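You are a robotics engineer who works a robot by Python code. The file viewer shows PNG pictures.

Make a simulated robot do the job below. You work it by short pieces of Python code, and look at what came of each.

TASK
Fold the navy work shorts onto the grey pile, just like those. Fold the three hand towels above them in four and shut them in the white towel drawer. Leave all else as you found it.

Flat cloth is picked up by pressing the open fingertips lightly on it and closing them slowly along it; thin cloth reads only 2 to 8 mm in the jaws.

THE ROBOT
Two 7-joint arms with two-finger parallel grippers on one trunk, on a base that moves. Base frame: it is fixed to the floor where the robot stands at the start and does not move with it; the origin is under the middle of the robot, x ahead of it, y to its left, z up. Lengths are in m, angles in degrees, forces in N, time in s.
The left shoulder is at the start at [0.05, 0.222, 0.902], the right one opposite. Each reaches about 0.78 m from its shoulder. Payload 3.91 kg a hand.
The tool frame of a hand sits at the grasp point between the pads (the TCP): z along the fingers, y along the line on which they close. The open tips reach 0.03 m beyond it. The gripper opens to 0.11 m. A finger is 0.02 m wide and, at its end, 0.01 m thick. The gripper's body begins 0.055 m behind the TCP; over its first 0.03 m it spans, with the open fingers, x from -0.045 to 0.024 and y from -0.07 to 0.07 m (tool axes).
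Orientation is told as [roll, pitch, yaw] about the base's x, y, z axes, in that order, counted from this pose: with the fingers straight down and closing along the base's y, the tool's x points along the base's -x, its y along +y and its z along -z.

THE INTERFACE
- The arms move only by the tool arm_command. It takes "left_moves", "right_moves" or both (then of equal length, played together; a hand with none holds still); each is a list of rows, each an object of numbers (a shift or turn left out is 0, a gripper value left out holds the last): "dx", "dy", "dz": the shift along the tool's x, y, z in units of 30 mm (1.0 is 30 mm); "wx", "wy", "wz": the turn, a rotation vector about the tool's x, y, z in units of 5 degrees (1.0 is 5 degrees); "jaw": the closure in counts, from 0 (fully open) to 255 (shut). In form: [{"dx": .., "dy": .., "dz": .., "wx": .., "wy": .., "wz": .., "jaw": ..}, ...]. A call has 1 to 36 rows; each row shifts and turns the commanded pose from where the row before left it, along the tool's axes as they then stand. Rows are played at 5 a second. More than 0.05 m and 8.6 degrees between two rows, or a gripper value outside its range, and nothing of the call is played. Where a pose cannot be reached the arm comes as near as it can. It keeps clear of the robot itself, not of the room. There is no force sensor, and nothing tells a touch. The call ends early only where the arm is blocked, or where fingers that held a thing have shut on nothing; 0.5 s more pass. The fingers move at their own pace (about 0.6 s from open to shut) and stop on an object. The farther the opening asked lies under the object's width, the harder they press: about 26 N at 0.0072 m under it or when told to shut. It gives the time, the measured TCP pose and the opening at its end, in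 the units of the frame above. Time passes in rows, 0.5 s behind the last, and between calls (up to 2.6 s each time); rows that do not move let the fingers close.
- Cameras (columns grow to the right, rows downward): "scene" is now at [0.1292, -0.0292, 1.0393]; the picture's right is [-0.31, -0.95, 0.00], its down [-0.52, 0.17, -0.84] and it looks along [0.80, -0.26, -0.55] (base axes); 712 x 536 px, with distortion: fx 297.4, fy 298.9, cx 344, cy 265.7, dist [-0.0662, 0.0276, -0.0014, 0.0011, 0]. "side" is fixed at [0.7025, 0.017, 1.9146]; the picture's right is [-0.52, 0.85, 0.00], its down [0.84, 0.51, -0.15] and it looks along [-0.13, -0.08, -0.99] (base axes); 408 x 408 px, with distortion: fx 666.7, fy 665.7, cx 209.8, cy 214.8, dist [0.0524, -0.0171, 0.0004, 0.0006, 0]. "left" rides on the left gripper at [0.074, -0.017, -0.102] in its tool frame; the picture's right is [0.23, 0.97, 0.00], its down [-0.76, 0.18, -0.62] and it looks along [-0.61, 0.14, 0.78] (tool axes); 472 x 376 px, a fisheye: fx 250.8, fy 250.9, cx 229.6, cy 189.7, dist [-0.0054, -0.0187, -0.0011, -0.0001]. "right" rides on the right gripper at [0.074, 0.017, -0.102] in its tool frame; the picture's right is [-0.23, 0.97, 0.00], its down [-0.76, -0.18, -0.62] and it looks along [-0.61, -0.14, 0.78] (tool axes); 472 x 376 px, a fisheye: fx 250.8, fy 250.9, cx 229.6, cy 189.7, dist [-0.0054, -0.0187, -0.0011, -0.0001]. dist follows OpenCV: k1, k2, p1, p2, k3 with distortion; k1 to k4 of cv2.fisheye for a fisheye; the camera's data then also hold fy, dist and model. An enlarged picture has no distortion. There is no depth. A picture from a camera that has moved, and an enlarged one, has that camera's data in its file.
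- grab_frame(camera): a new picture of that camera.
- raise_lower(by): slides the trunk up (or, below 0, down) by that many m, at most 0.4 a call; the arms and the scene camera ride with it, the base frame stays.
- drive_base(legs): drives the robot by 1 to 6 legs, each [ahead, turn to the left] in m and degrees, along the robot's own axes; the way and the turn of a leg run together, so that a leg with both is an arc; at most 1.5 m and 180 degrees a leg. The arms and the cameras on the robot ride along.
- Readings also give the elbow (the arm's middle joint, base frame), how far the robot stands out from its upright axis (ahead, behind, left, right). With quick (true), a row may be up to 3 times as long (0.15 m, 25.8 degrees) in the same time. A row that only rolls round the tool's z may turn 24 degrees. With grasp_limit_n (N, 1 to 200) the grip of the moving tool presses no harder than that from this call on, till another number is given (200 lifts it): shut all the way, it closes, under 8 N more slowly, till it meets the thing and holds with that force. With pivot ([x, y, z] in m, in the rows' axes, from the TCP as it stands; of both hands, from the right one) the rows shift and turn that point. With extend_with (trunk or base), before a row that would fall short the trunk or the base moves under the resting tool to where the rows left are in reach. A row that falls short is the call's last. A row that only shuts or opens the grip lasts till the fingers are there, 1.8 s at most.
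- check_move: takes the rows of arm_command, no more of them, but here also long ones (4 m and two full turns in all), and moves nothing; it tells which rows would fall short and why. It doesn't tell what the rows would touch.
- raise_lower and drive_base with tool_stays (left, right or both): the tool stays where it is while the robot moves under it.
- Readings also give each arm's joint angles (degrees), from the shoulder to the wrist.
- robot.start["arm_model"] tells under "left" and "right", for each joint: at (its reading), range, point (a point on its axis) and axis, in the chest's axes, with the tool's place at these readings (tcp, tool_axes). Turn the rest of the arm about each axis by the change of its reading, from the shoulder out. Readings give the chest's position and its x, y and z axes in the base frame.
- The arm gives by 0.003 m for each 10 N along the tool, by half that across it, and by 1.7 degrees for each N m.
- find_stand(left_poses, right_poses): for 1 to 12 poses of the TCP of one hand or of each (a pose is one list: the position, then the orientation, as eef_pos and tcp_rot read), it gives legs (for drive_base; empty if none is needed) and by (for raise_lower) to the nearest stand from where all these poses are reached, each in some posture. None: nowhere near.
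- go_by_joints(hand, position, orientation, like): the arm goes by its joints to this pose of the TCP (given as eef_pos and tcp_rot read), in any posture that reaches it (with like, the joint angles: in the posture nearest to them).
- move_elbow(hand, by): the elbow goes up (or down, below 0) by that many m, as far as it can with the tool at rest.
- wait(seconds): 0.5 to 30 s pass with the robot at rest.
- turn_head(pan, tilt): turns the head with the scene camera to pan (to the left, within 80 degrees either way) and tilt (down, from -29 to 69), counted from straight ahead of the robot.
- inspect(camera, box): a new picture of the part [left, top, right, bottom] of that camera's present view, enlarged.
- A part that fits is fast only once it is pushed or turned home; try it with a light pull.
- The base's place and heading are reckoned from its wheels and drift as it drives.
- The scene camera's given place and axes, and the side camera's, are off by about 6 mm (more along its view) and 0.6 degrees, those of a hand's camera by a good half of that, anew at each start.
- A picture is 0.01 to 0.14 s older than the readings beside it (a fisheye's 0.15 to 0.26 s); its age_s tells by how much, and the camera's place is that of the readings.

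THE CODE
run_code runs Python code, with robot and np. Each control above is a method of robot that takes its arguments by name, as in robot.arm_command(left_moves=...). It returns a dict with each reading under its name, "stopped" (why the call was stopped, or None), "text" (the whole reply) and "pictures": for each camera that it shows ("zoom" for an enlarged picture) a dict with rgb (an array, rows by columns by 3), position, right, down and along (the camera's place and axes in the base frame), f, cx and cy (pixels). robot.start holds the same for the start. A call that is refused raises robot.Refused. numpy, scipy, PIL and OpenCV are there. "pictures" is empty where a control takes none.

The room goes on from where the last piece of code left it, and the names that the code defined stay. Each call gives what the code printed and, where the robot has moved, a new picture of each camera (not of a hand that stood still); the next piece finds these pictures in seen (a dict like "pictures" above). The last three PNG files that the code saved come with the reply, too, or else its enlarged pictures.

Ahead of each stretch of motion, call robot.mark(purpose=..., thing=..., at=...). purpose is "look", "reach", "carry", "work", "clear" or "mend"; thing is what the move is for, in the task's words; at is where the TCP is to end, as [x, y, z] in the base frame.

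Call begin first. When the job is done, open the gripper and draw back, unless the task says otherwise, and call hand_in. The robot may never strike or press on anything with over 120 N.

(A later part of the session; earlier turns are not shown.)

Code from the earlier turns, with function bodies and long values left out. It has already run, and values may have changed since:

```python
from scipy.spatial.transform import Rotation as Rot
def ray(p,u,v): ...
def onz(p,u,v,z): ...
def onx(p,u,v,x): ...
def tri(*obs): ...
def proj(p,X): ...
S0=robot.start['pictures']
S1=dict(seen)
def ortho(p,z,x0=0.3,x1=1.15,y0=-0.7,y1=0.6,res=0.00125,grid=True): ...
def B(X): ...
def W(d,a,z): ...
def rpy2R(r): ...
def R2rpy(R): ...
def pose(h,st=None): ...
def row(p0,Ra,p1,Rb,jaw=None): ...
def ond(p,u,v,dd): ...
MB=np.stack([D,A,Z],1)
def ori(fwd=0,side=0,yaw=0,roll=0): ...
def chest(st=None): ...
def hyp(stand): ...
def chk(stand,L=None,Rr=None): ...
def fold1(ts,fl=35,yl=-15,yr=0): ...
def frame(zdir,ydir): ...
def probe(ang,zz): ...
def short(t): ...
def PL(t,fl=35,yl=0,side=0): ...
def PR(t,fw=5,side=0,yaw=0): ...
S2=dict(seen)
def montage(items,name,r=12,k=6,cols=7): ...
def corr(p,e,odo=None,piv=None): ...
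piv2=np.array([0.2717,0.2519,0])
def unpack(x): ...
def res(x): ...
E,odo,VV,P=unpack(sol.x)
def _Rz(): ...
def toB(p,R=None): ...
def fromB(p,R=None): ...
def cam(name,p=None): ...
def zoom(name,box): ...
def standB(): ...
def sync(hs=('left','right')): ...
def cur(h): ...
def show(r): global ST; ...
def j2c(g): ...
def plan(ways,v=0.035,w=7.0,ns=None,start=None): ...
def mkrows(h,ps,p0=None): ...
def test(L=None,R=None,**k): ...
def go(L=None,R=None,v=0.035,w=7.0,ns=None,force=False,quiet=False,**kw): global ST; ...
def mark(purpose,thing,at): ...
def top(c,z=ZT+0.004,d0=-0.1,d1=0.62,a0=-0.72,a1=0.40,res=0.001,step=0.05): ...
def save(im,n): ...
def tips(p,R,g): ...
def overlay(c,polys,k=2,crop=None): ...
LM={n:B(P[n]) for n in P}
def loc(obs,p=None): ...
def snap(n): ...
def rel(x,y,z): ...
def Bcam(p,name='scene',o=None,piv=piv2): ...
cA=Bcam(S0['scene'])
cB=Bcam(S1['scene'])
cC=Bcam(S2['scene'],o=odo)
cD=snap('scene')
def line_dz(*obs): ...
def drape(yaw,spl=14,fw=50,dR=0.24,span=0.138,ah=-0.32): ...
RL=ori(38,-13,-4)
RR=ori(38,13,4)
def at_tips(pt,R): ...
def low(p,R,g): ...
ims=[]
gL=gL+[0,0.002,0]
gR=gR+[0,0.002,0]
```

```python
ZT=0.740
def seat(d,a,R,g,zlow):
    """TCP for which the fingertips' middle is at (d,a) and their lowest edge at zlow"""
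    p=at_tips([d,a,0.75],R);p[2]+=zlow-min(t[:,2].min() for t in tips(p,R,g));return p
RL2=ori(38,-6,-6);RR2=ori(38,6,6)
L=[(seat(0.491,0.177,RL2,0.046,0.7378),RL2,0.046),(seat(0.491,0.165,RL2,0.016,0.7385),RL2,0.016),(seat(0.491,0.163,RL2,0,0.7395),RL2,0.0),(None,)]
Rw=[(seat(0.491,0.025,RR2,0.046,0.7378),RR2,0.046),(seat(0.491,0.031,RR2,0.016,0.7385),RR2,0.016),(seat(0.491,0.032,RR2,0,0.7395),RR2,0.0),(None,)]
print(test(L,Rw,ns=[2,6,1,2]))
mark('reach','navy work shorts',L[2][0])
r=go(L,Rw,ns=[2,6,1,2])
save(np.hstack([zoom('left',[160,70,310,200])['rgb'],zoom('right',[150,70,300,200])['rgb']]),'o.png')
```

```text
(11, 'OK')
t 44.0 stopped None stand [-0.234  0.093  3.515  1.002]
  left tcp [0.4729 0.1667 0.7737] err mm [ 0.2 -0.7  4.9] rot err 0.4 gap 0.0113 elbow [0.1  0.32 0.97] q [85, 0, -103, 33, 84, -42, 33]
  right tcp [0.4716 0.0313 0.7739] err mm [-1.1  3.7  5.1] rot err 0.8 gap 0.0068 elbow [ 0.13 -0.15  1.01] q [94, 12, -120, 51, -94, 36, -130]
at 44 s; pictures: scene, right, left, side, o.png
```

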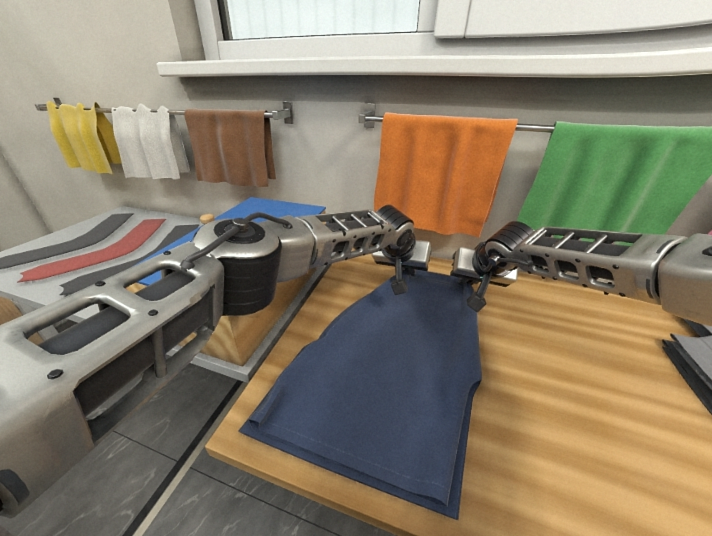

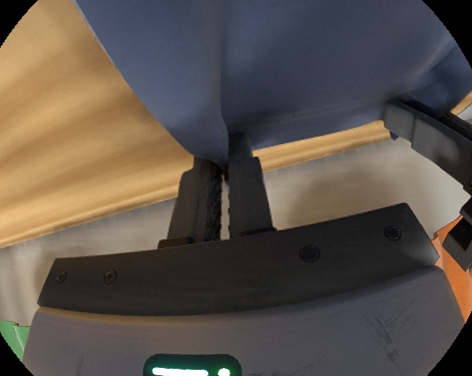

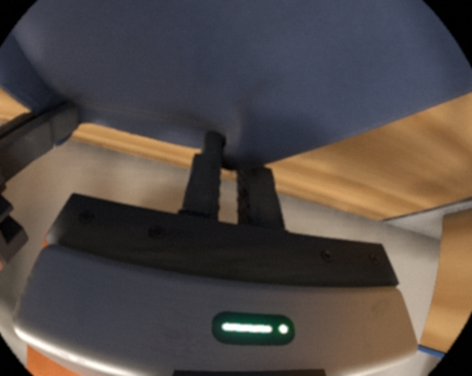

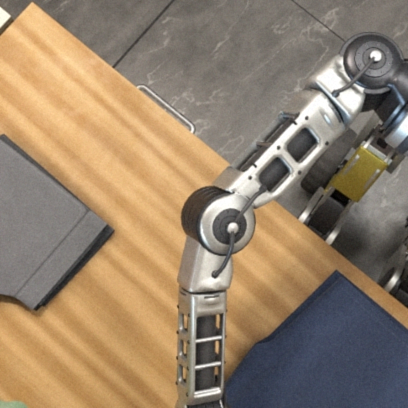

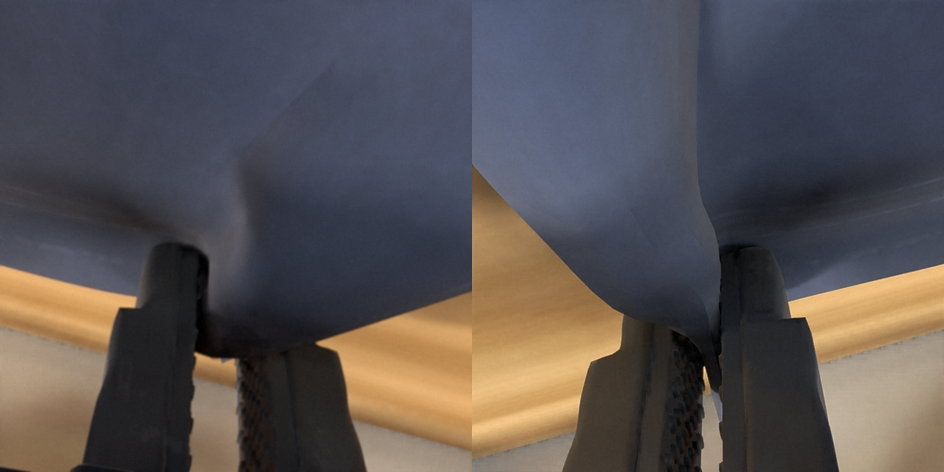

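```python
pl_,pr_=cur('left')[0],cur('right')[0]
L=[([0.46,pl_[1],0.83],ori(38,-8,-6)),([0.39,pl_[1],0.96],ori(45,-10,-6))]
Rw=[([0.46,pr_[1]+0.002,0.83],ori(38,8,6)),([0.39,pr_[1]+0.002,0.96],ori(45,10,6))]
mark('carry','navy work shorts',[0.39,pl_[1],0.96])
r=go(L,Rw,v=0.028)
z=zoom('scene',[250,150,560,450])
```

```text
t 46.3 stopped None stand [-0.233  0.093  3.509  1.002]
  left tcp [0.3904 0.1667 0.9597] err mm [ 0.4 -0.7 -0.3] rot err 0.3 gap 0.0086 elbow [0.07 0.42 1.1 ] q [111, 20, -105, 79, 77, -51, 63]
  right tcp [0.3893 0.0298 0.9598] err mm [-0.7  0.2 -0.2] rot err 0.2 gap 0.0052 elbow [ 0.08 -0.23  1.14] q [122, 26, -120, 88, -100, 46, -108]
at 47 s; pictures: scene, right, left, side, 177_zoom.png
```

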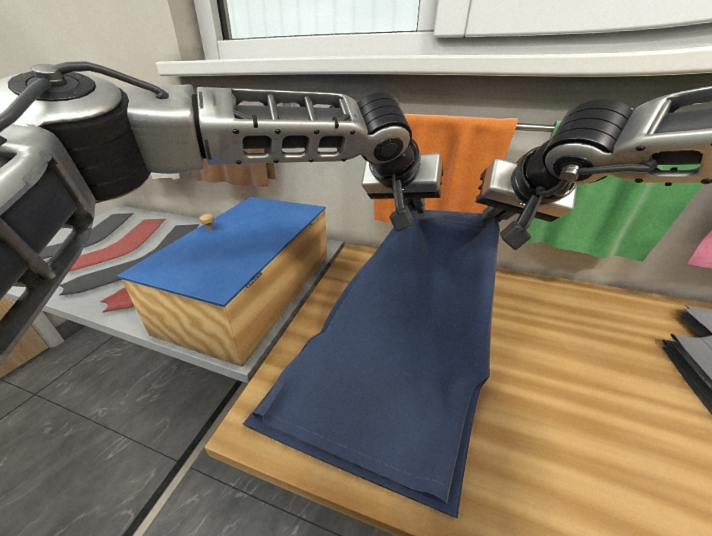

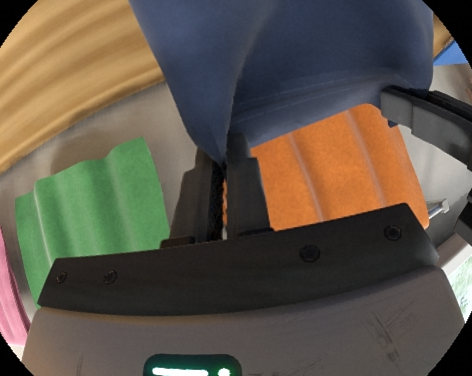

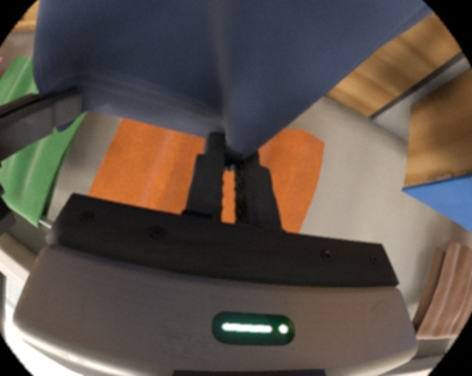

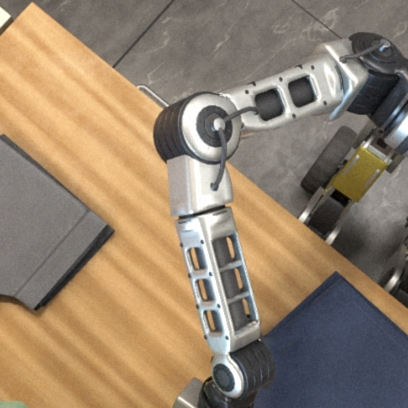

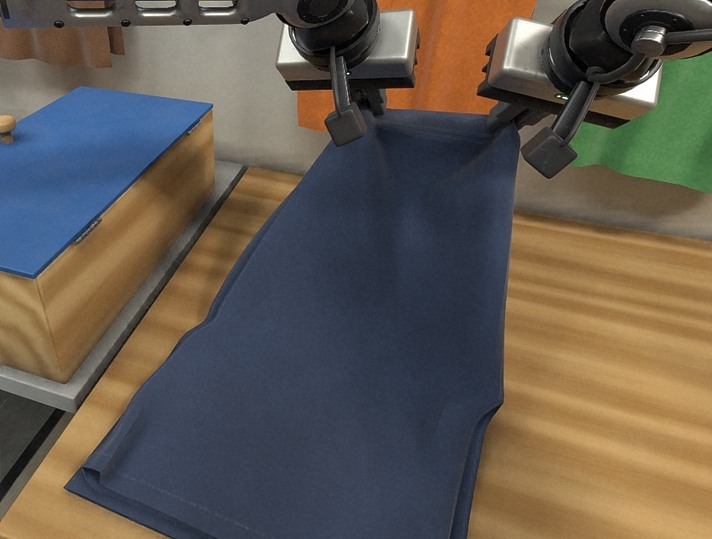

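```python
L=[([0.32,pl_[1]-0.015,1.05],ori(52,-11,-6)),([0.29,pl_[1]-0.04,1.115],ori(58,-12,-6))]
Rw=[([0.32,pr_[1]-0.013,1.05],ori(52,11,6)),([0.29,pr_[1]-0.038,1.115],ori(58,12,6))]
mark('carry','navy work shorts',[0.378,-0.30,1.25])
r=go(L,Rw,v=0.028)
r=robot.raise_lower(by=0.15);ST=r;sync();show(r)
```

```text
t 48.6 stopped None stand [-0.233  0.093  3.515  1.002]
  left tcp [0.2906 0.1271 1.1151] err mm [ 0.6 -0.3  0.1] rot err 0.1 gap 0.0086 elbow [0.02 0.43 1.18] q [130, 23, -98, 97, 73, -64, 82]
  right tcp [ 0.2898 -0.0111  1.1147] err mm [-0.2 -0.7 -0.3] rot err 0.4 gap 0.0052 elbow [-0.01 -0.3   1.19] q [145, 41, -115, 109, -101, 57, -101]
t 51.2 stopped None stand [-0.233  0.093  3.509  1.153]
  left tcp [0.2911 0.1275 1.2629] err mm [0. 0. 0.] rot err 0.0 gap 0.0086 elbow [0.02 0.43 1.33] q [130, 23, -98, 98, 73, -63, 82]
  right tcp [ 0.2898 -0.0104  1.2636] err mm [0. 0. 0.] rot err 0.0 gap 0.0052 elbow [-0.02 -0.3   1.34] q [145, 41, -116, 110, -101, 56, -100]
at 51 s; pictures: scene, right, left, side
```

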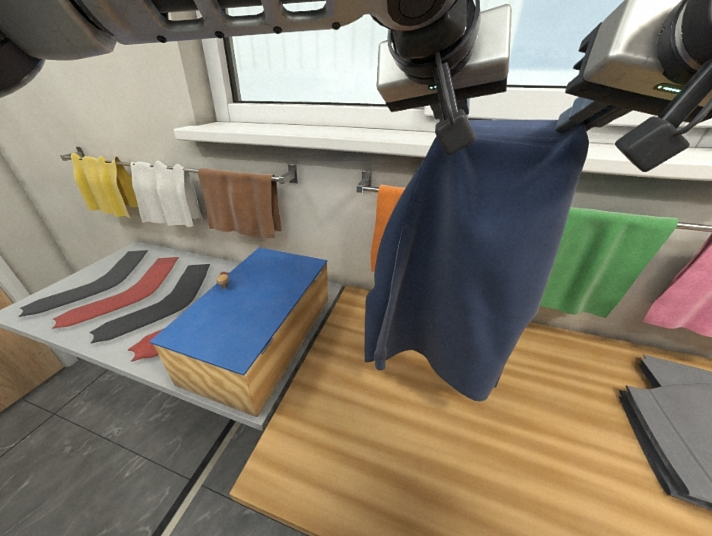

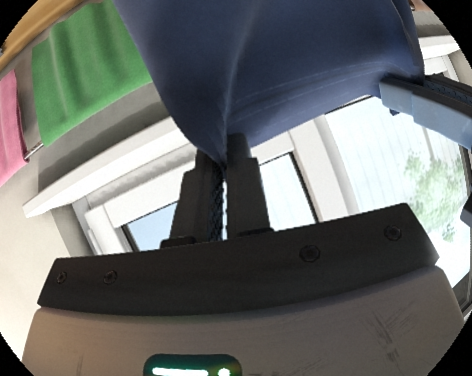

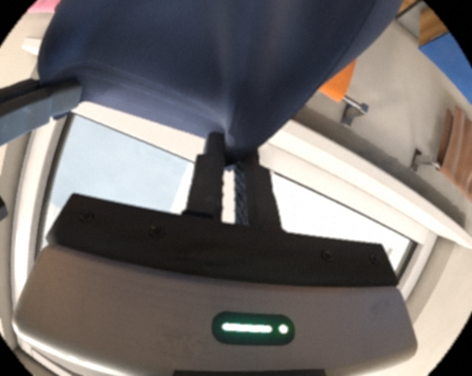

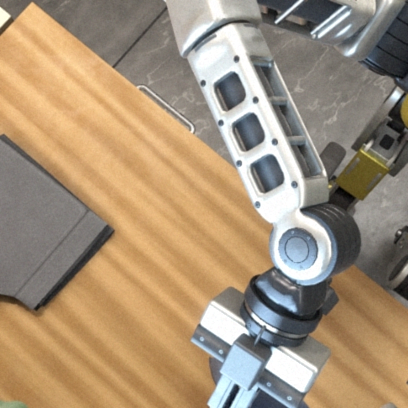

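```python
S5=dict(seen)
z=zoom('scene',[340,200,580,420])
c=snap('scene')
def atd(c,u,v,dd):
    o,d=ray(c,u,v);return o+d*(dd-o[0])/d[0]
for uv in ((366,361),(380,369),(412,349),(480,401),(497,384),(541,303)):
    print(uv,[atd(c,*uv,dd).round(3) for dd in (0.27,0.31,0.35)])
```

```text
(366, 361) [array([0.27 , 0.205, 0.818]), array([0.31 , 0.213, 0.769]), array([0.35 , 0.221, 0.719])]
(380, 369) [array([0.27 , 0.175, 0.805]), array([0.31 , 0.181, 0.755]), array([0.35 , 0.186, 0.704])]
(412, 349) [array([0.27 , 0.123, 0.881]), array([0.31 , 0.122, 0.839]), array([0.35 , 0.122, 0.796])]
(480, 401) [array([ 0.27 , -0.017,  0.788]), array([ 0.31 , -0.031,  0.735]), array([ 0.35 , -0.046,  0.683])]
(497, 384) [array([ 0.27 , -0.031,  0.845]), array([ 0.31 , -0.047,  0.798]), array([ 0.35 , -0.063,  0.752])]
(541, 303) [array([ 0.27 , -0.038,  1.029]), array([ 0.31 , -0.055,  1.002]), array([ 0.35 , -0.072,  0.974])]
at 56 s; pictures: 184_zoom.png
```

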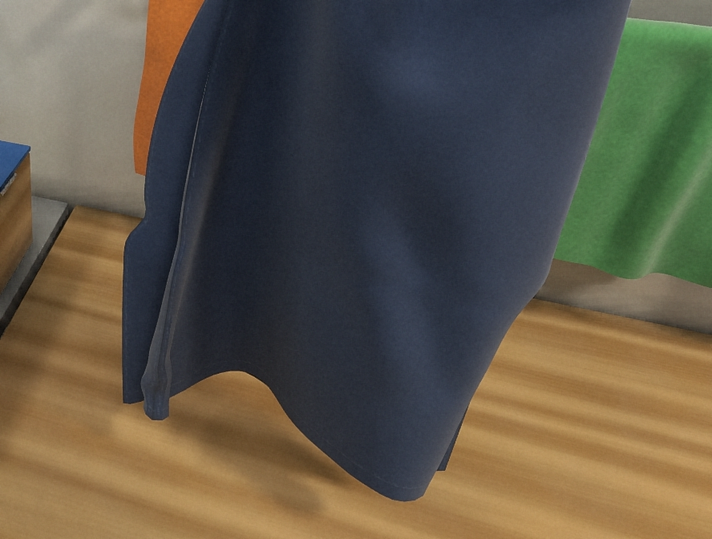

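```python
def drape2(yaw,fws,spl=12,dR=0.25,span=0.138,ah=-0.32):
    pts=[(ah+0.02,1.262),(ah-0.02,1.22),(ah-0.14,1.11),(ah-0.27,0.99),(ah-0.17,0.96),(ah-0.07,0.88),(ah-0.025,0.80)]
    Ry=[Rot.from_euler('z',y,degrees=True).as_matrix() for y in np.broadcast_to(yaw,7)]
    return [([dR+span,a,z],Y@ori(f,-spl,-6)) for (a,z),f,Y in zip(pts,fws,Ry)],[([dR,a,z],Y@ori(f,spl,6)) for (a,z),f,Y in zip(pts,fws,Ry)]
fws=[58,58,60,62,58,52,48]
for st in [(-0.25,-0.15,-40,1.153),(-0.25,-0.18,-38,1.153),(-0.25,-0.18,-32,1.153),(-0.25,-0.21,-32,1.153),(-0.25,-0.18,-26,1.153)]:
    for yaw in (-45,[-45,-50,-55,-60,-60,-60,-60]):
        print(st,yaw,short(chk(st,*drape2(yaw,fws))))
```

```text
(-0.25, -0.15, -40, 1.153) -45 OK
(-0.25, -0.15, -40, 1.153) [-45, -50, -55, -60, -60, -60, -60] right : row 7 (row 7: the arm would meet the robot's body; short by 0.027 m and 1.0 degrees; the last pose is in reach with the tr
(-0.25, -0.18, -38, 1.153) -45 right : row 1 (row 1: the arm would meet the robot's body; short by 0.022 m and 0.0 degrees
(-0.25, -0.18, -38, 1.153) [-45, -50, -55, -60, -60, -60, -60] right : row 1, 7 (row 1: the arm would meet the robot's body; short by 0.022 m and 0.0 degrees; the last pose is in reach with the
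(-0.25, -0.18, -32, 1.153) -45 OK
(-0.25, -0.18, -32, 1.153) [-45, -50, -55, -60, -60, -60, -60] left : row 4 (row 4: the arm is stretched; short by 0.014 m and 0.0 degrees
(-0.25, -0.21, -32, 1.153) -45 right : row 1 (row 1: the arm would meet the robot's body; short by 0.016 m and 0.0 degrees
(-0.25, -0.21, -32, 1.153) [-45, -50, -55, -60, -60, -60, -60] right : row 1, 7 (row 1: the arm would meet the robot's body; short by 0.016 m and 0.0 degrees; the last pose is in reach with the
(-0.25, -0.18, -26, 1.153) -45 left : row 4 (row 4: the arm is stretched; short by 0.029 m and 0.0 degrees
(-0.25, -0.18, -26, 1.153) [-45, -50, -55, -60, -60, -60, -60] left : row 4, 5 (row 4: the arm is stretched; short by 0.054 m and 1.0 degrees
at 58 s; pictures: scene, side
```

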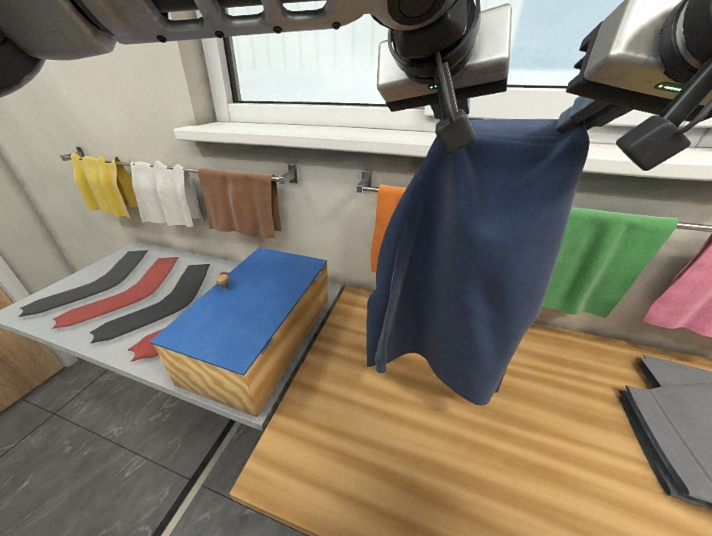

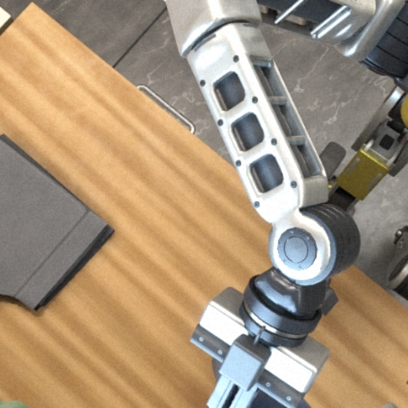

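```python
def drive_to(d,a,hd,back=False):
    global ST
    s=standB();v=np.array([d,a])-s[:2];h=np.degrees(np.arctan2(v[1],v[0]));Ls=float(np.linalg.norm(v))
    if back: h+=180;Ls=-Ls
    wrap=lambda x:float((x+180)%360-180)
    r=robot.drive_base(legs=[[0,wrap(h-s[2])],[Ls,0],[0,wrap(hd-h)]]);ST=r;sync();show(r);return r
mark('carry','navy work shorts',[0.39,-0.30,1.26])
r=drive_to(-0.25,-0.17,-34.5)
r=robot.turn_head(pan=12,tilt=40);ST=r
c=snap('scene')
it=[(n,c,*proj(c,LM[n])[0]) for n in ('tabR','gTR','pTL','oTR','oTL')]
print([(i[0],round(i[2],1),round(i[3],1)) for i in it])
montage(it,'m.png',r=14,k=6,cols=6)
```

```text
t 64.3 stopped stopped in leg 1: the robot was blocked (the scanner: something stands in the base's way); the commanded pose is now the measured one stand [ -0.233   0.093 -40.834   1.153]
  left tcp [ 0.1651 -0.2499  1.2634] err mm [0. 0. 0.] rot err 0.0 gap 0.0063 elbow [0.18 0.16 1.33] q [129, 23, -98, 97, 73, -63, 82]
  right tcp [ 0.0688 -0.3466  1.2641] err mm [0. 0. 0.] rot err 0.0 gap 0.0052 elbow [-0.35 -0.34  1.34] q [145, 41, -116, 109, -101, 56, -100]
[('tabR', np.float64(576.8), np.float64(314.1)), ('gTR', np.float64(329.0), np.float64(130.4)), ('pTL', np.float64(352.1), np.float64(126.2)), ('oTR', np.float64(191.9), np.float64(151.3)), ('oTL', np.float64(44.1), np.float64(176.7))]
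at 66 s; pictures: scene, right, left, side, m.png
```

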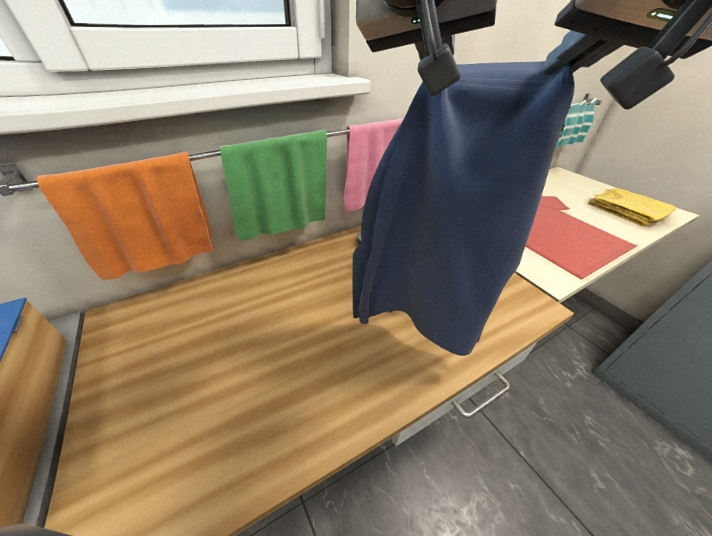

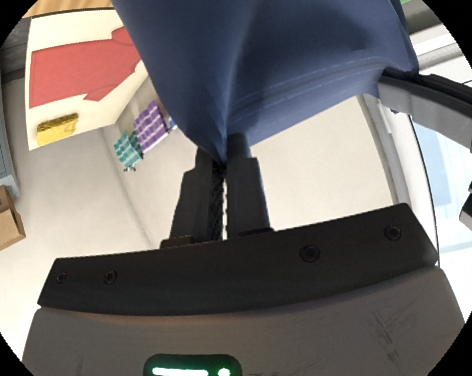

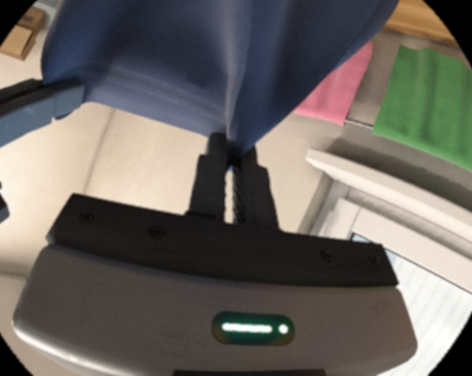

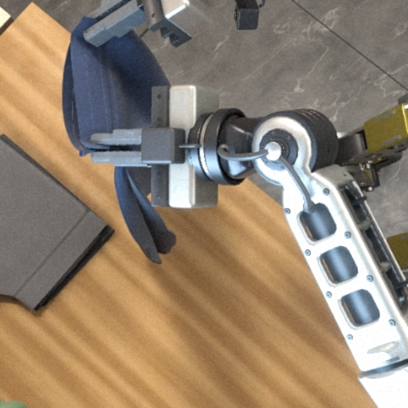

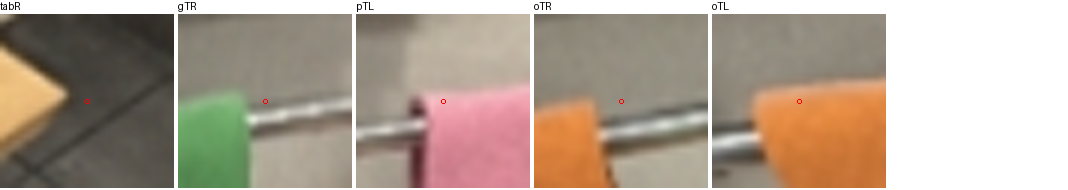

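```python
off=dict(tabR=(-3,-1),gTR=(-3.3,-1.3),pTL=(-3,-0.7),oTR=(-4.5,-0.3),oTL=(-7.3,-1))
loc({i[0]:np.array(i[2:])+off[i[0]] for i in it},robot.grab_frame(camera='scene')['pictures']['scene'])
for st in [(-0.275,-0.18,-36,1.153),(-0.275,-0.21,-34,1.153),(-0.275,-0.23,-32,1.153),(-0.275,-0.20,-38,1.153)]:
    for yaw in (-45,[-42,-45,-48,-50,-50,-50,-50]):
        print(st,yaw,short(chk(st,*drape2(yaw,fws))))
z1=zoom('scene',[350,50,520,260]);z2=zoom('side',[40,0,240,280])
```

```text
odo [-0.003   0.0067] -0.7632917637355642 res [-0.5  0.4 -0.5  1.3 -0.6  0.7  0.2  0.6  1.7  1.5] stand [ -0.235   0.088 -41.054   1.153]
(-0.275, -0.18, -36, 1.153) -45 right : row 1 (row 1: the arm would meet the robot's body; short by 0.031 m and 1.0 degrees
(-0.275, -0.18, -36, 1.153) [-42, -45, -48, -50, -50, -50, -50] right : row 1, 7 (row 1: the arm would meet the robot's body; short by 0.023 m and 0.0 degrees; the last pose is in reach with the
(-0.275, -0.21, -34, 1.153) -45 right : row 1, 2, 7 (row 1: the arm would meet the robot's body; short by 0.042 m and 1.0 degrees; the last pose is in reach with 
(-0.275, -0.21, -34, 1.153) [-42, -45, -48, -50, -50, -50, -50] right : row 1, 2, 7 (row 1: the arm would meet the robot's body; short by 0.033 m and 0.0 degrees; the last pose is in reach with 
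(-0.275, -0.23, -32, 1.153) -45 right : row 1, 2, 7 (row 1: the arm would meet the robot's body; short by 0.044 m and 1.0 degrees; the last pose is in reach with 
(-0.275, -0.23, -32, 1.153) [-42, -45, -48, -50, -50, -50, -50] right : row 1, 2, 7 (row 1: joint 2 at its end ; short by 0.022 m and 0.0 degrees; the last pose is in reach with the trunk moved 
(-0.275, -0.2, -38, 1.153) -45 right : row 1, 2, 7 (row 1: the arm would meet the robot's body; short by 0.054 m and 1.0 degrees; the last pose is in reach with 
(-0.275, -0.2, -38, 1.153) [-42, -45, -48, -50, -50, -50, -50] right : row 1, 2, 7 (row 1: the arm would meet the robot's body; short by 0.046 m and 0.0 degrees; the last pose is in reach with
at 67 s; pictures: scene, side, 211_zoom.png, 213_zoom.png
```

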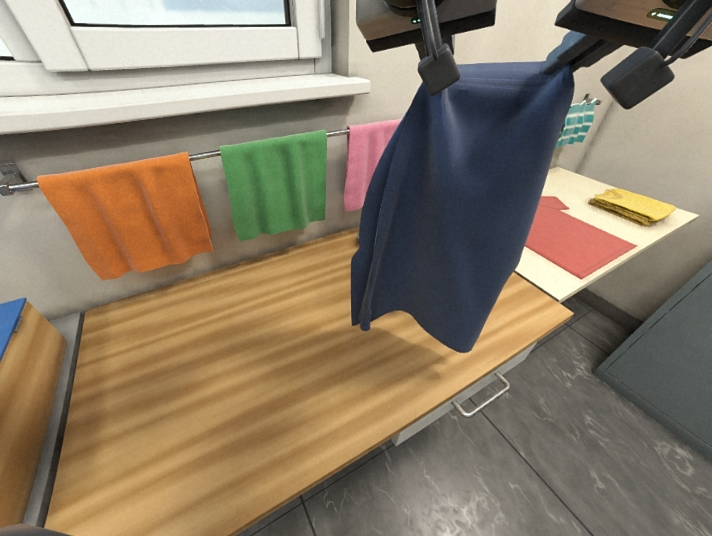

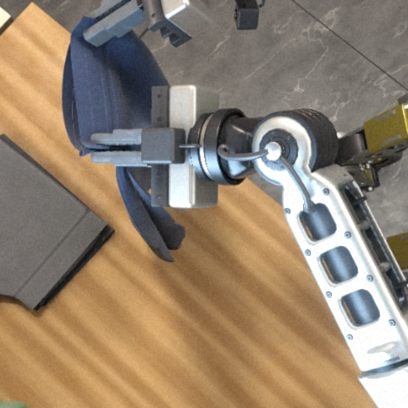

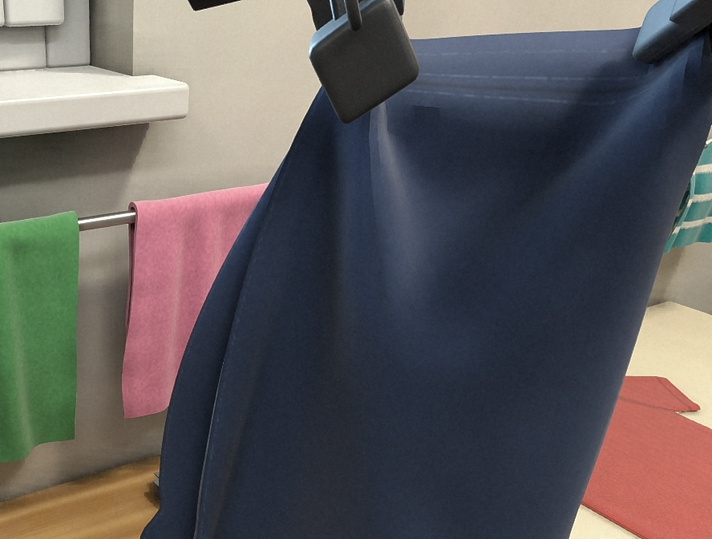

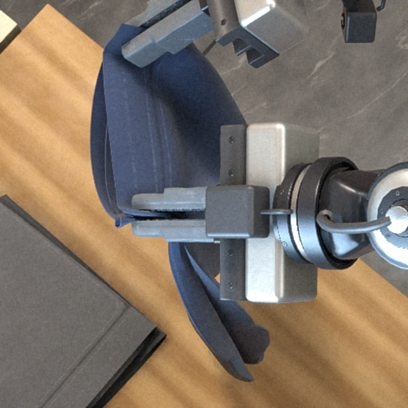

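```python
def sim_legs(legs):
    s=standB();p=s[:2].copy();h=s[2]
    for l,t in legs:
        for i in range(50): h+=t/100;p+=l/50*np.array([np.cos(np.radians(h)),np.sin(np.radians(h))]);h+=t/100
        print(p.round(3),round(h,1))
legs=[[-0.11,-49],[0.28,0],[0.08,56]];sim_legs(legs)
print(short(chk((-0.245,-0.165,-34,1.153),*drape2(-45,fws))))
mark('carry','navy work shorts',[0.39,-0.30,1.26])
r=robot.drive_base(legs=legs);ST=r;sync();show(r)
c=snap('scene')
it=[(n,c,*proj(c,LM[n])[0]) for n in ('tabR','gTR','pTL','oTR','oTL')]
print([(i[0],round(i[2],1),round(i[3],1)) for i in it])
montage(it,'m.png',r=14,k=6,cols=6)
```

```text
[-0.279  0.185] -90.1
[-0.28  -0.095] -90.1
[-0.244 -0.163] -34.1
OK
t 74.0 stopped None stand [ -0.244  -0.158 -34.207   1.153]
  left tcp [ 0.1903 -0.4522  1.2634] err mm [0. 0. 0.] rot err 0.0 gap 0.0061 elbow [ 0.16 -0.05  1.33] q [129, 23, -98, 98, 73, -64, 83]
  right tcp [ 0.107  -0.5593  1.2642] err mm [0. 0. 0.] rot err 0.0 gap 0.005 elbow [-0.31 -0.6   1.34] q [145, 41, -115, 109, -101, 56, -100]
[('tabR', np.float64(540.7), np.float64(373.0)), ('gTR', np.float64(264.3), np.float64(142.2)), ('pTL', np.float64(293.8), np.float64(137.7)), ('oTR', np.float64(103.4), np.float64(162.2)), ('oTL', np.float64(-81.2), np.float64(181.0))]
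at 75 s; pictures: scene, right, left, side, m.png
```

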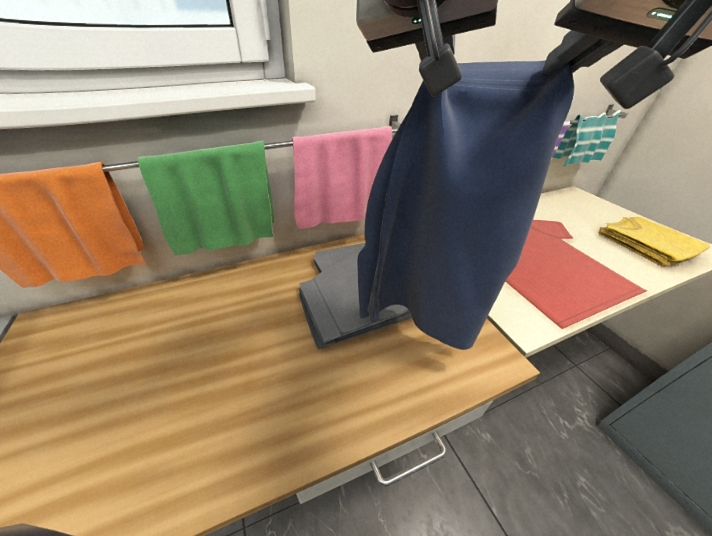

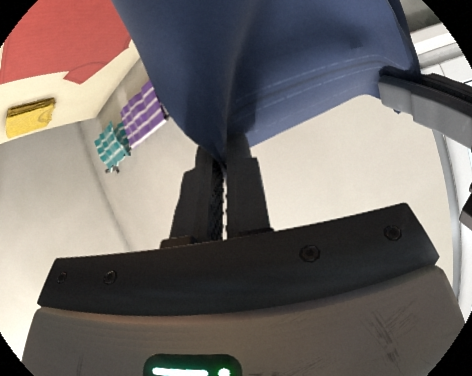

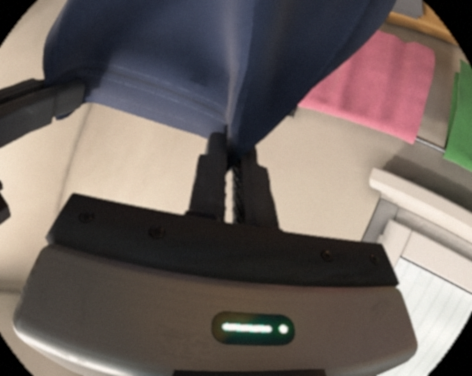

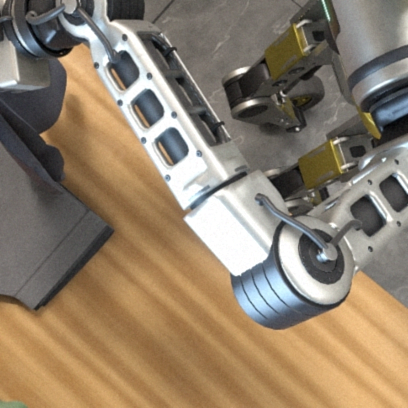

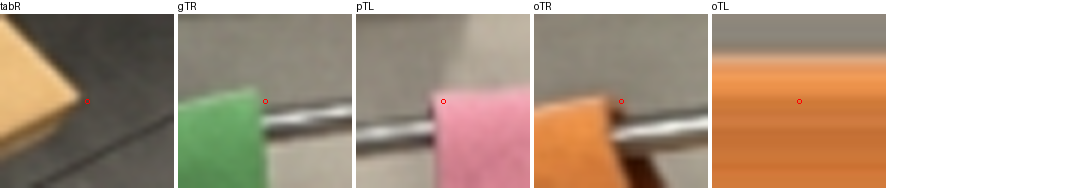

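```python
off=dict(tabR=(-1,-0.7),gTR=(-1.3,-2),pTL=(-1.7,-1.3),oTR=(-2.5,-0.7))
loc({i[0]:np.array(i[2:])+off[i[0]] for i in it[:4]},robot.grab_frame(camera='scene')['pictures']['scene'])
def pair(d,a,z,yaw=-45,fw=58,dirn=90,span=0.138,spl=12,g=None):
    """right TCP at (d,a,z); the left one lies span away, along the waistband"""
    Y=Rot.from_euler('z',yaw,degrees=True).as_matrix();u=np.array([np.sin(np.radians(dirn)),np.cos(np.radians(dirn)),0])
    p=np.array([d,a,z]);return (p+span*u,Y@ori(fw,-spl,-6),g),(p,Y@ori(fw,spl,6),g)
def both(*ps): return [p[0] for p in ps],[p[1] for p in ps]
ways=both(pair(0.19,-0.43,1.272,-41,58,62),pair(0.262,-0.305,1.268,-43,58,88))
print(test(*ways,v=0.022))
mark('carry','navy work shorts',[0.40,-0.305,1.268])
r=go(*ways,v=0.022)
```

```text
odo [-0.0042  0.0056] -0.9030372798456363 res [-0.7 -0.1 -0.2  2.   0.2  1.2  0.8  0.8] stand [ -0.245  -0.159 -34.346   1.153]
(15, 'OK')
t 82.1 stopped None stand [ -0.245  -0.159 -34.322   1.153]
  left tcp [ 0.3988 -0.2989  1.2683] err mm [-1.1  1.3  0.3] rot err 0.5 gap 0.0063 elbow [0.19 0.08 1.25] q [119, 51, -93, 82, 94, -53, 27]
  right tcp [ 0.2645 -0.3053  1.2672] err mm [ 2.5 -0.3 -0.8] rot err 0.5 gap 0.0052 elbow [-0.11 -0.39  1.36] q [138, -16, -106, 65, -96, 70, -85]
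at 82 s; pictures: scene, right, left, side
```

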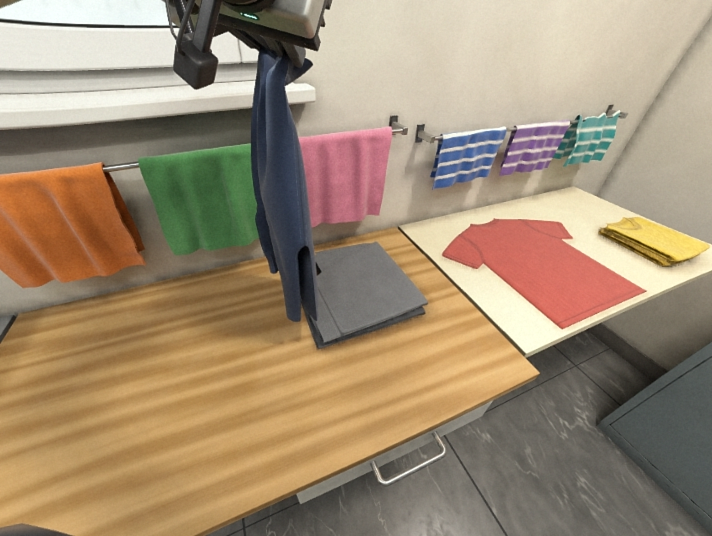

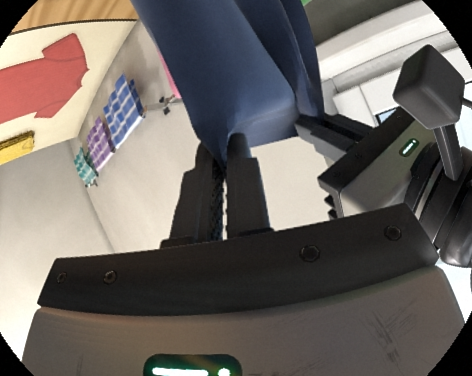

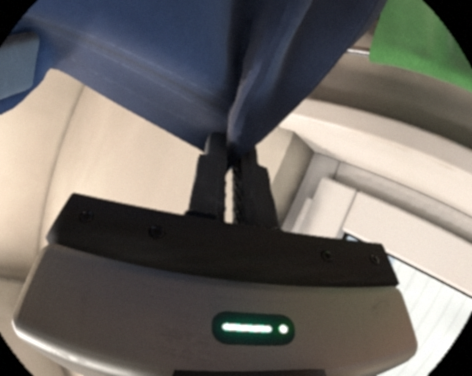

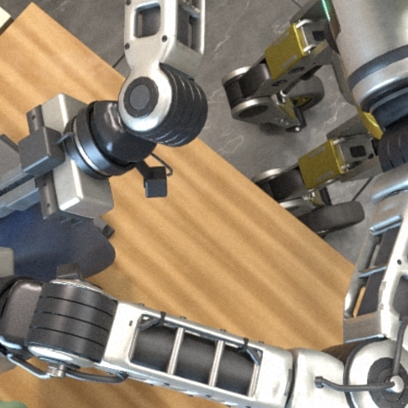

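```python
z=zoom('scene',[235,215,445,365]);save(z['rgb'],'s.png')
c=snap('scene')
save(top(c,z=0.767,a0=-0.68,a1=-0.15,d0=0.12,d1=0.6,res=0.0007),'b.png')
for uv in ((294,321),(312,318),(274,272)): print(uv,[onz(c,*uv,zz).round(3) for zz in (0.78,0.80)])
```

```text
(294, 321) [array([ 0.289, -0.27 ,  0.78 ]), array([ 0.272, -0.268,  0.8  ])]
(312, 318) [array([ 0.283, -0.309,  0.78 ]), array([ 0.266, -0.305,  0.8  ])]
(274, 272) [array([ 0.465, -0.265,  0.78 ]), array([ 0.441, -0.262,  0.8  ])]
at 87 s; pictures: s.png, b.png
```

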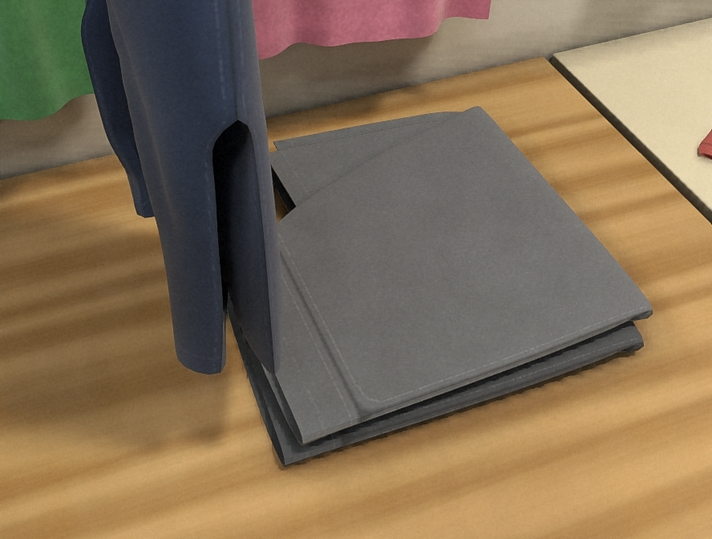

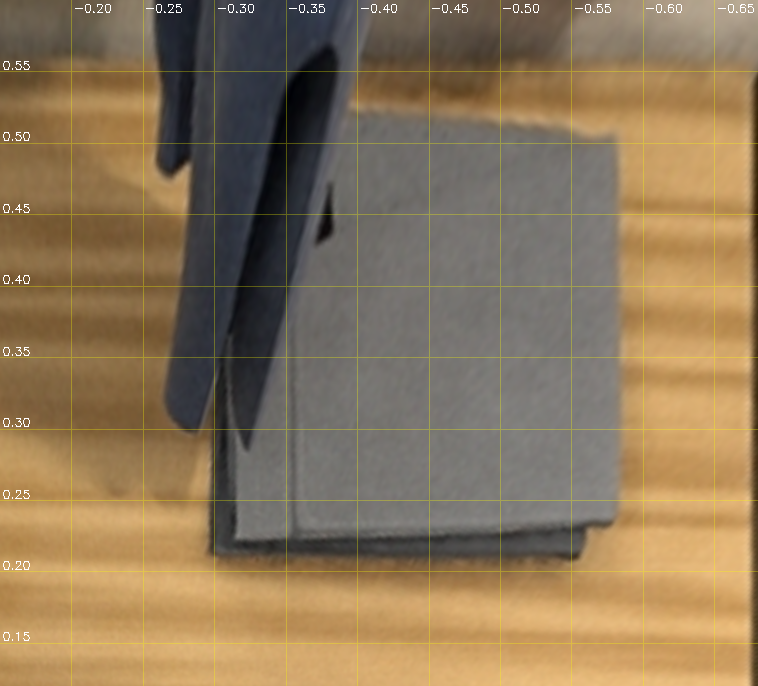

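```python
ways=both(pair(0.260,-0.355,1.255,-45,58),pair(0.256,-0.425,1.19,-46,59),pair(0.252,-0.49,1.125,-47,60))
mark('work','navy work shorts',[0.39,-0.49,1.125])
r=go(*ways,v=0.02)
z=zoom('scene',[255,190,465,360]);save(z['rgb'],'s.png')
save(top(snap('scene'),z=0.772,a0=-0.68,a1=-0.15,d0=0.12,d1=0.6,res=0.0007),'b.png')
```

```text
t 90.5 stopped None stand [ -0.245  -0.159 -34.322   1.153]
  left tcp [ 0.3883 -0.4889  1.1257] err mm [-1.7  1.1  0.7] rot err 0.5 gap 0.0063 elbow [ 0.21 -0.07  1.21] q [103, 24, -101, 65, 78, -32, 42]
  right tcp [ 0.2543 -0.4895  1.1253] err mm [2.3 0.5 0.3] rot err 0.2 gap 0.005 elbow [-0.13 -0.51  1.32] q [127, 3, -126, 88, -120, 56, -64]
at 91 s; pictures: scene, right, left, side, s.png, b.png
```

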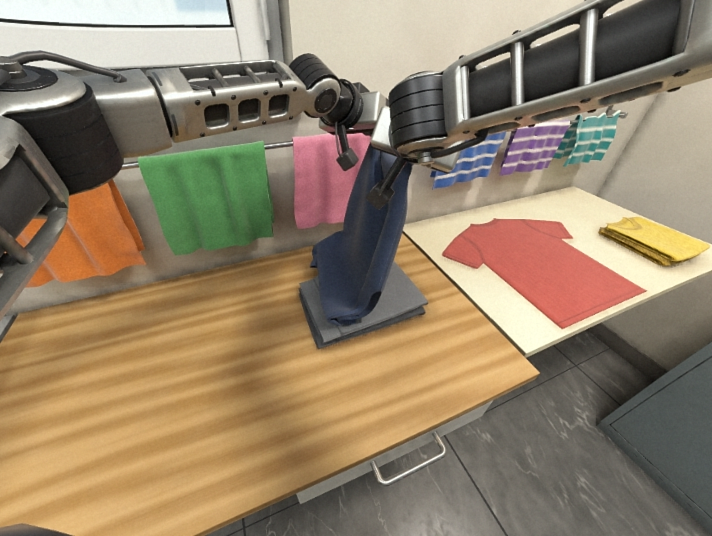

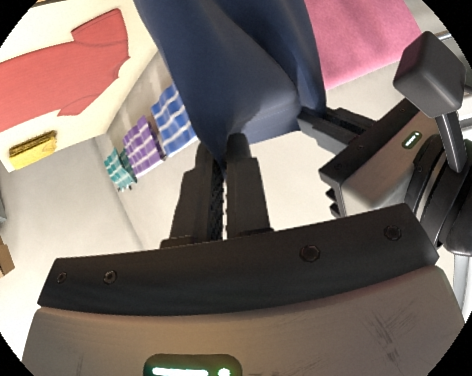

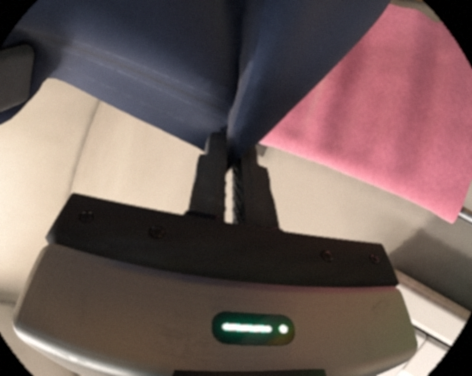

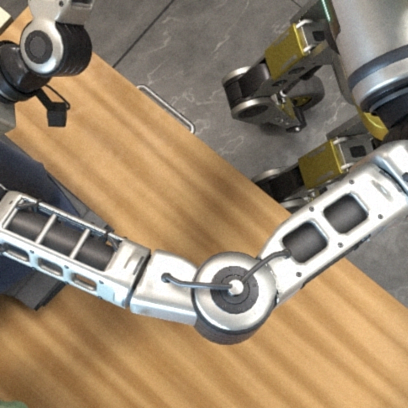

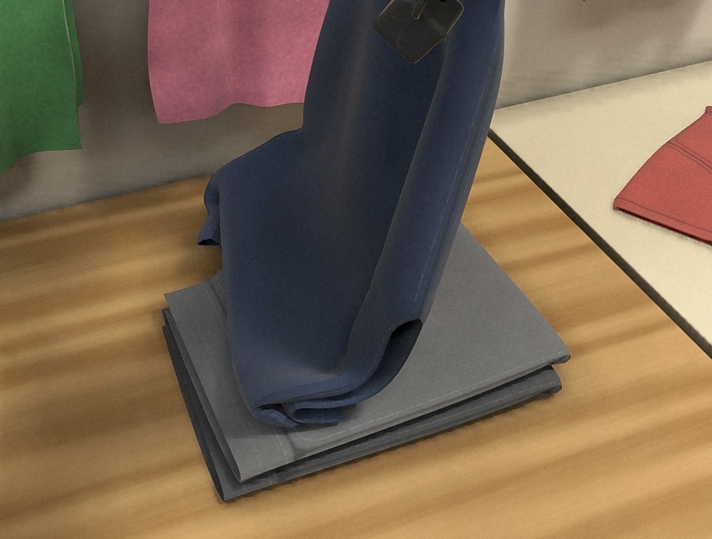

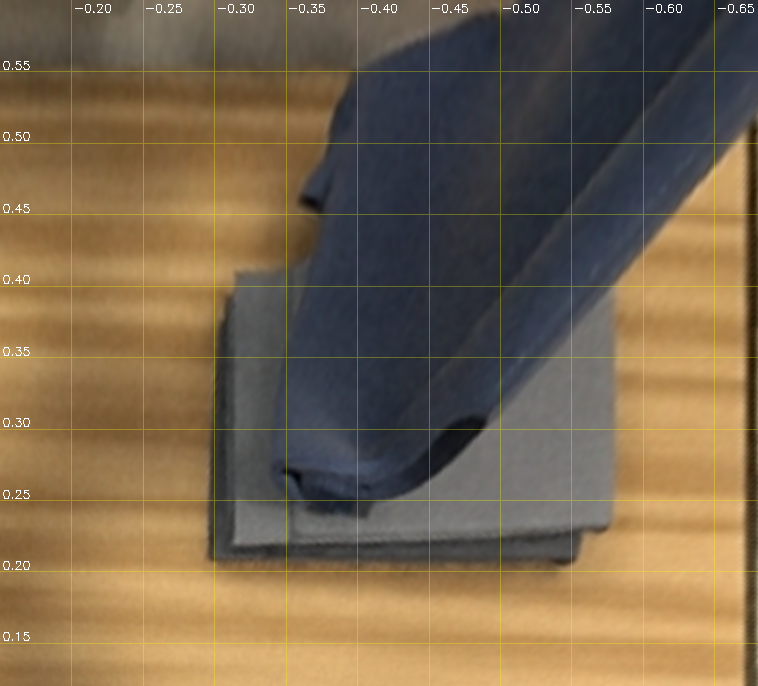

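```python
ways=both(pair(0.256,-0.44,1.22,-46,59),pair(0.258,-0.35,1.268,-44,58),pair(0.26,-0.275,1.258,-42,58),pair(0.26,-0.262,1.228,-41,58))
print(test(*ways,v=0.025))
mark('mend','navy work shorts',[0.40,-0.262,1.228])
r=go(*ways,v=0.025)
z=zoom('scene',[225,200,435,370]);save(z['rgb'],'s.png')
```

```text
(16, 'OK')
t 95.8 stopped None stand [ -0.245  -0.159 -34.322   1.153]
  left tcp [ 0.396  -0.2606  1.2283] err mm [-2.   1.4  0.3] rot err 0.5 gap 0.0063 elbow [0.18 0.12 1.23] q [119, 60, -97, 92, 90, -50, 31]
  right tcp [ 0.2628 -0.2626  1.2276] err mm [ 2.8 -0.6 -0.4] rot err 0.4 gap 0.005 elbow [-0.08 -0.4   1.31] q [125, -20, -93, 66, -114, 80, -82]
at 97 s; pictures: scene, right, left, side, s.png
```

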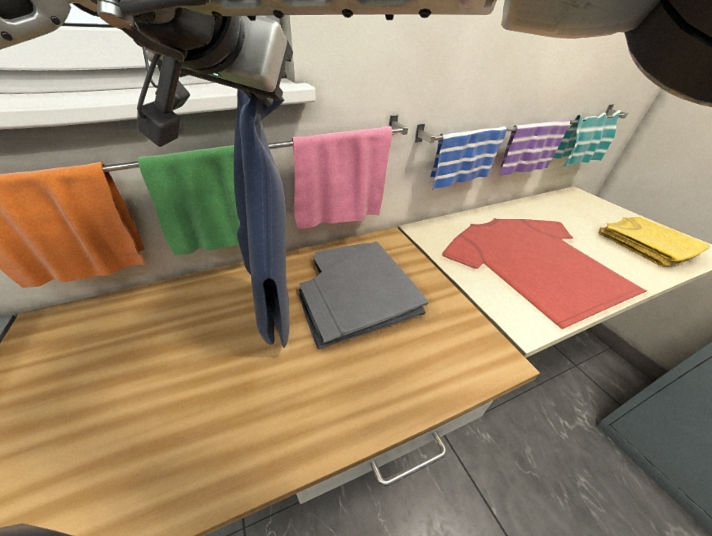

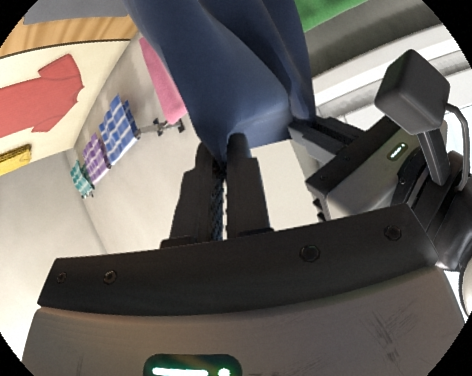

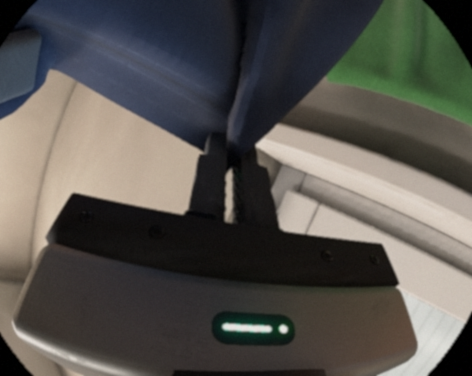

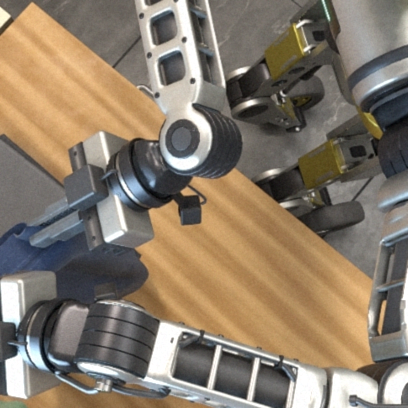

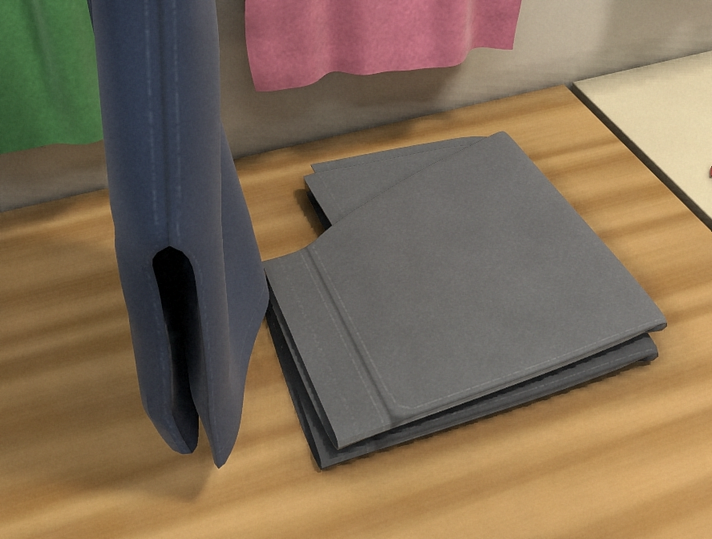

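```python
ways=both(pair(0.26,-0.37,1.226,-45,58),pair(0.258,-0.43,1.205,-46,58),pair(0.255,-0.49,1.178,-47,60))
mark('work','navy work shorts',[0.39,-0.49,1.178])
r=go(*ways,v=0.018)
z=zoom('scene',[255,190,465,360]);save(z['rgb'],'s.png')
save(top(snap('scene'),z=0.772,a0=-0.68,a1=-0.15,d0=0.12,d1=0.6,res=0.0007),'b.png')
```

```text
t 101.3 stopped None stand [ -0.245  -0.159 -34.318   1.153]
  left tcp [ 0.3918 -0.4887  1.1772] err mm [-1.2  1.3 -0.8] rot err 0.5 gap 0.0063 elbow [ 0.2  -0.08  1.23] q [107, 22, -98, 60, 86, -36, 35]
  right tcp [ 0.2576 -0.4892  1.1776] err mm [ 2.6  0.8 -0.4] rot err 0.6 gap 0.005 elbow [-0.13 -0.55  1.28] q [117, 10, -104, 84, -125, 69, -81]
at 102 s; pictures: scene, right, left, side, s.png, b.png
```

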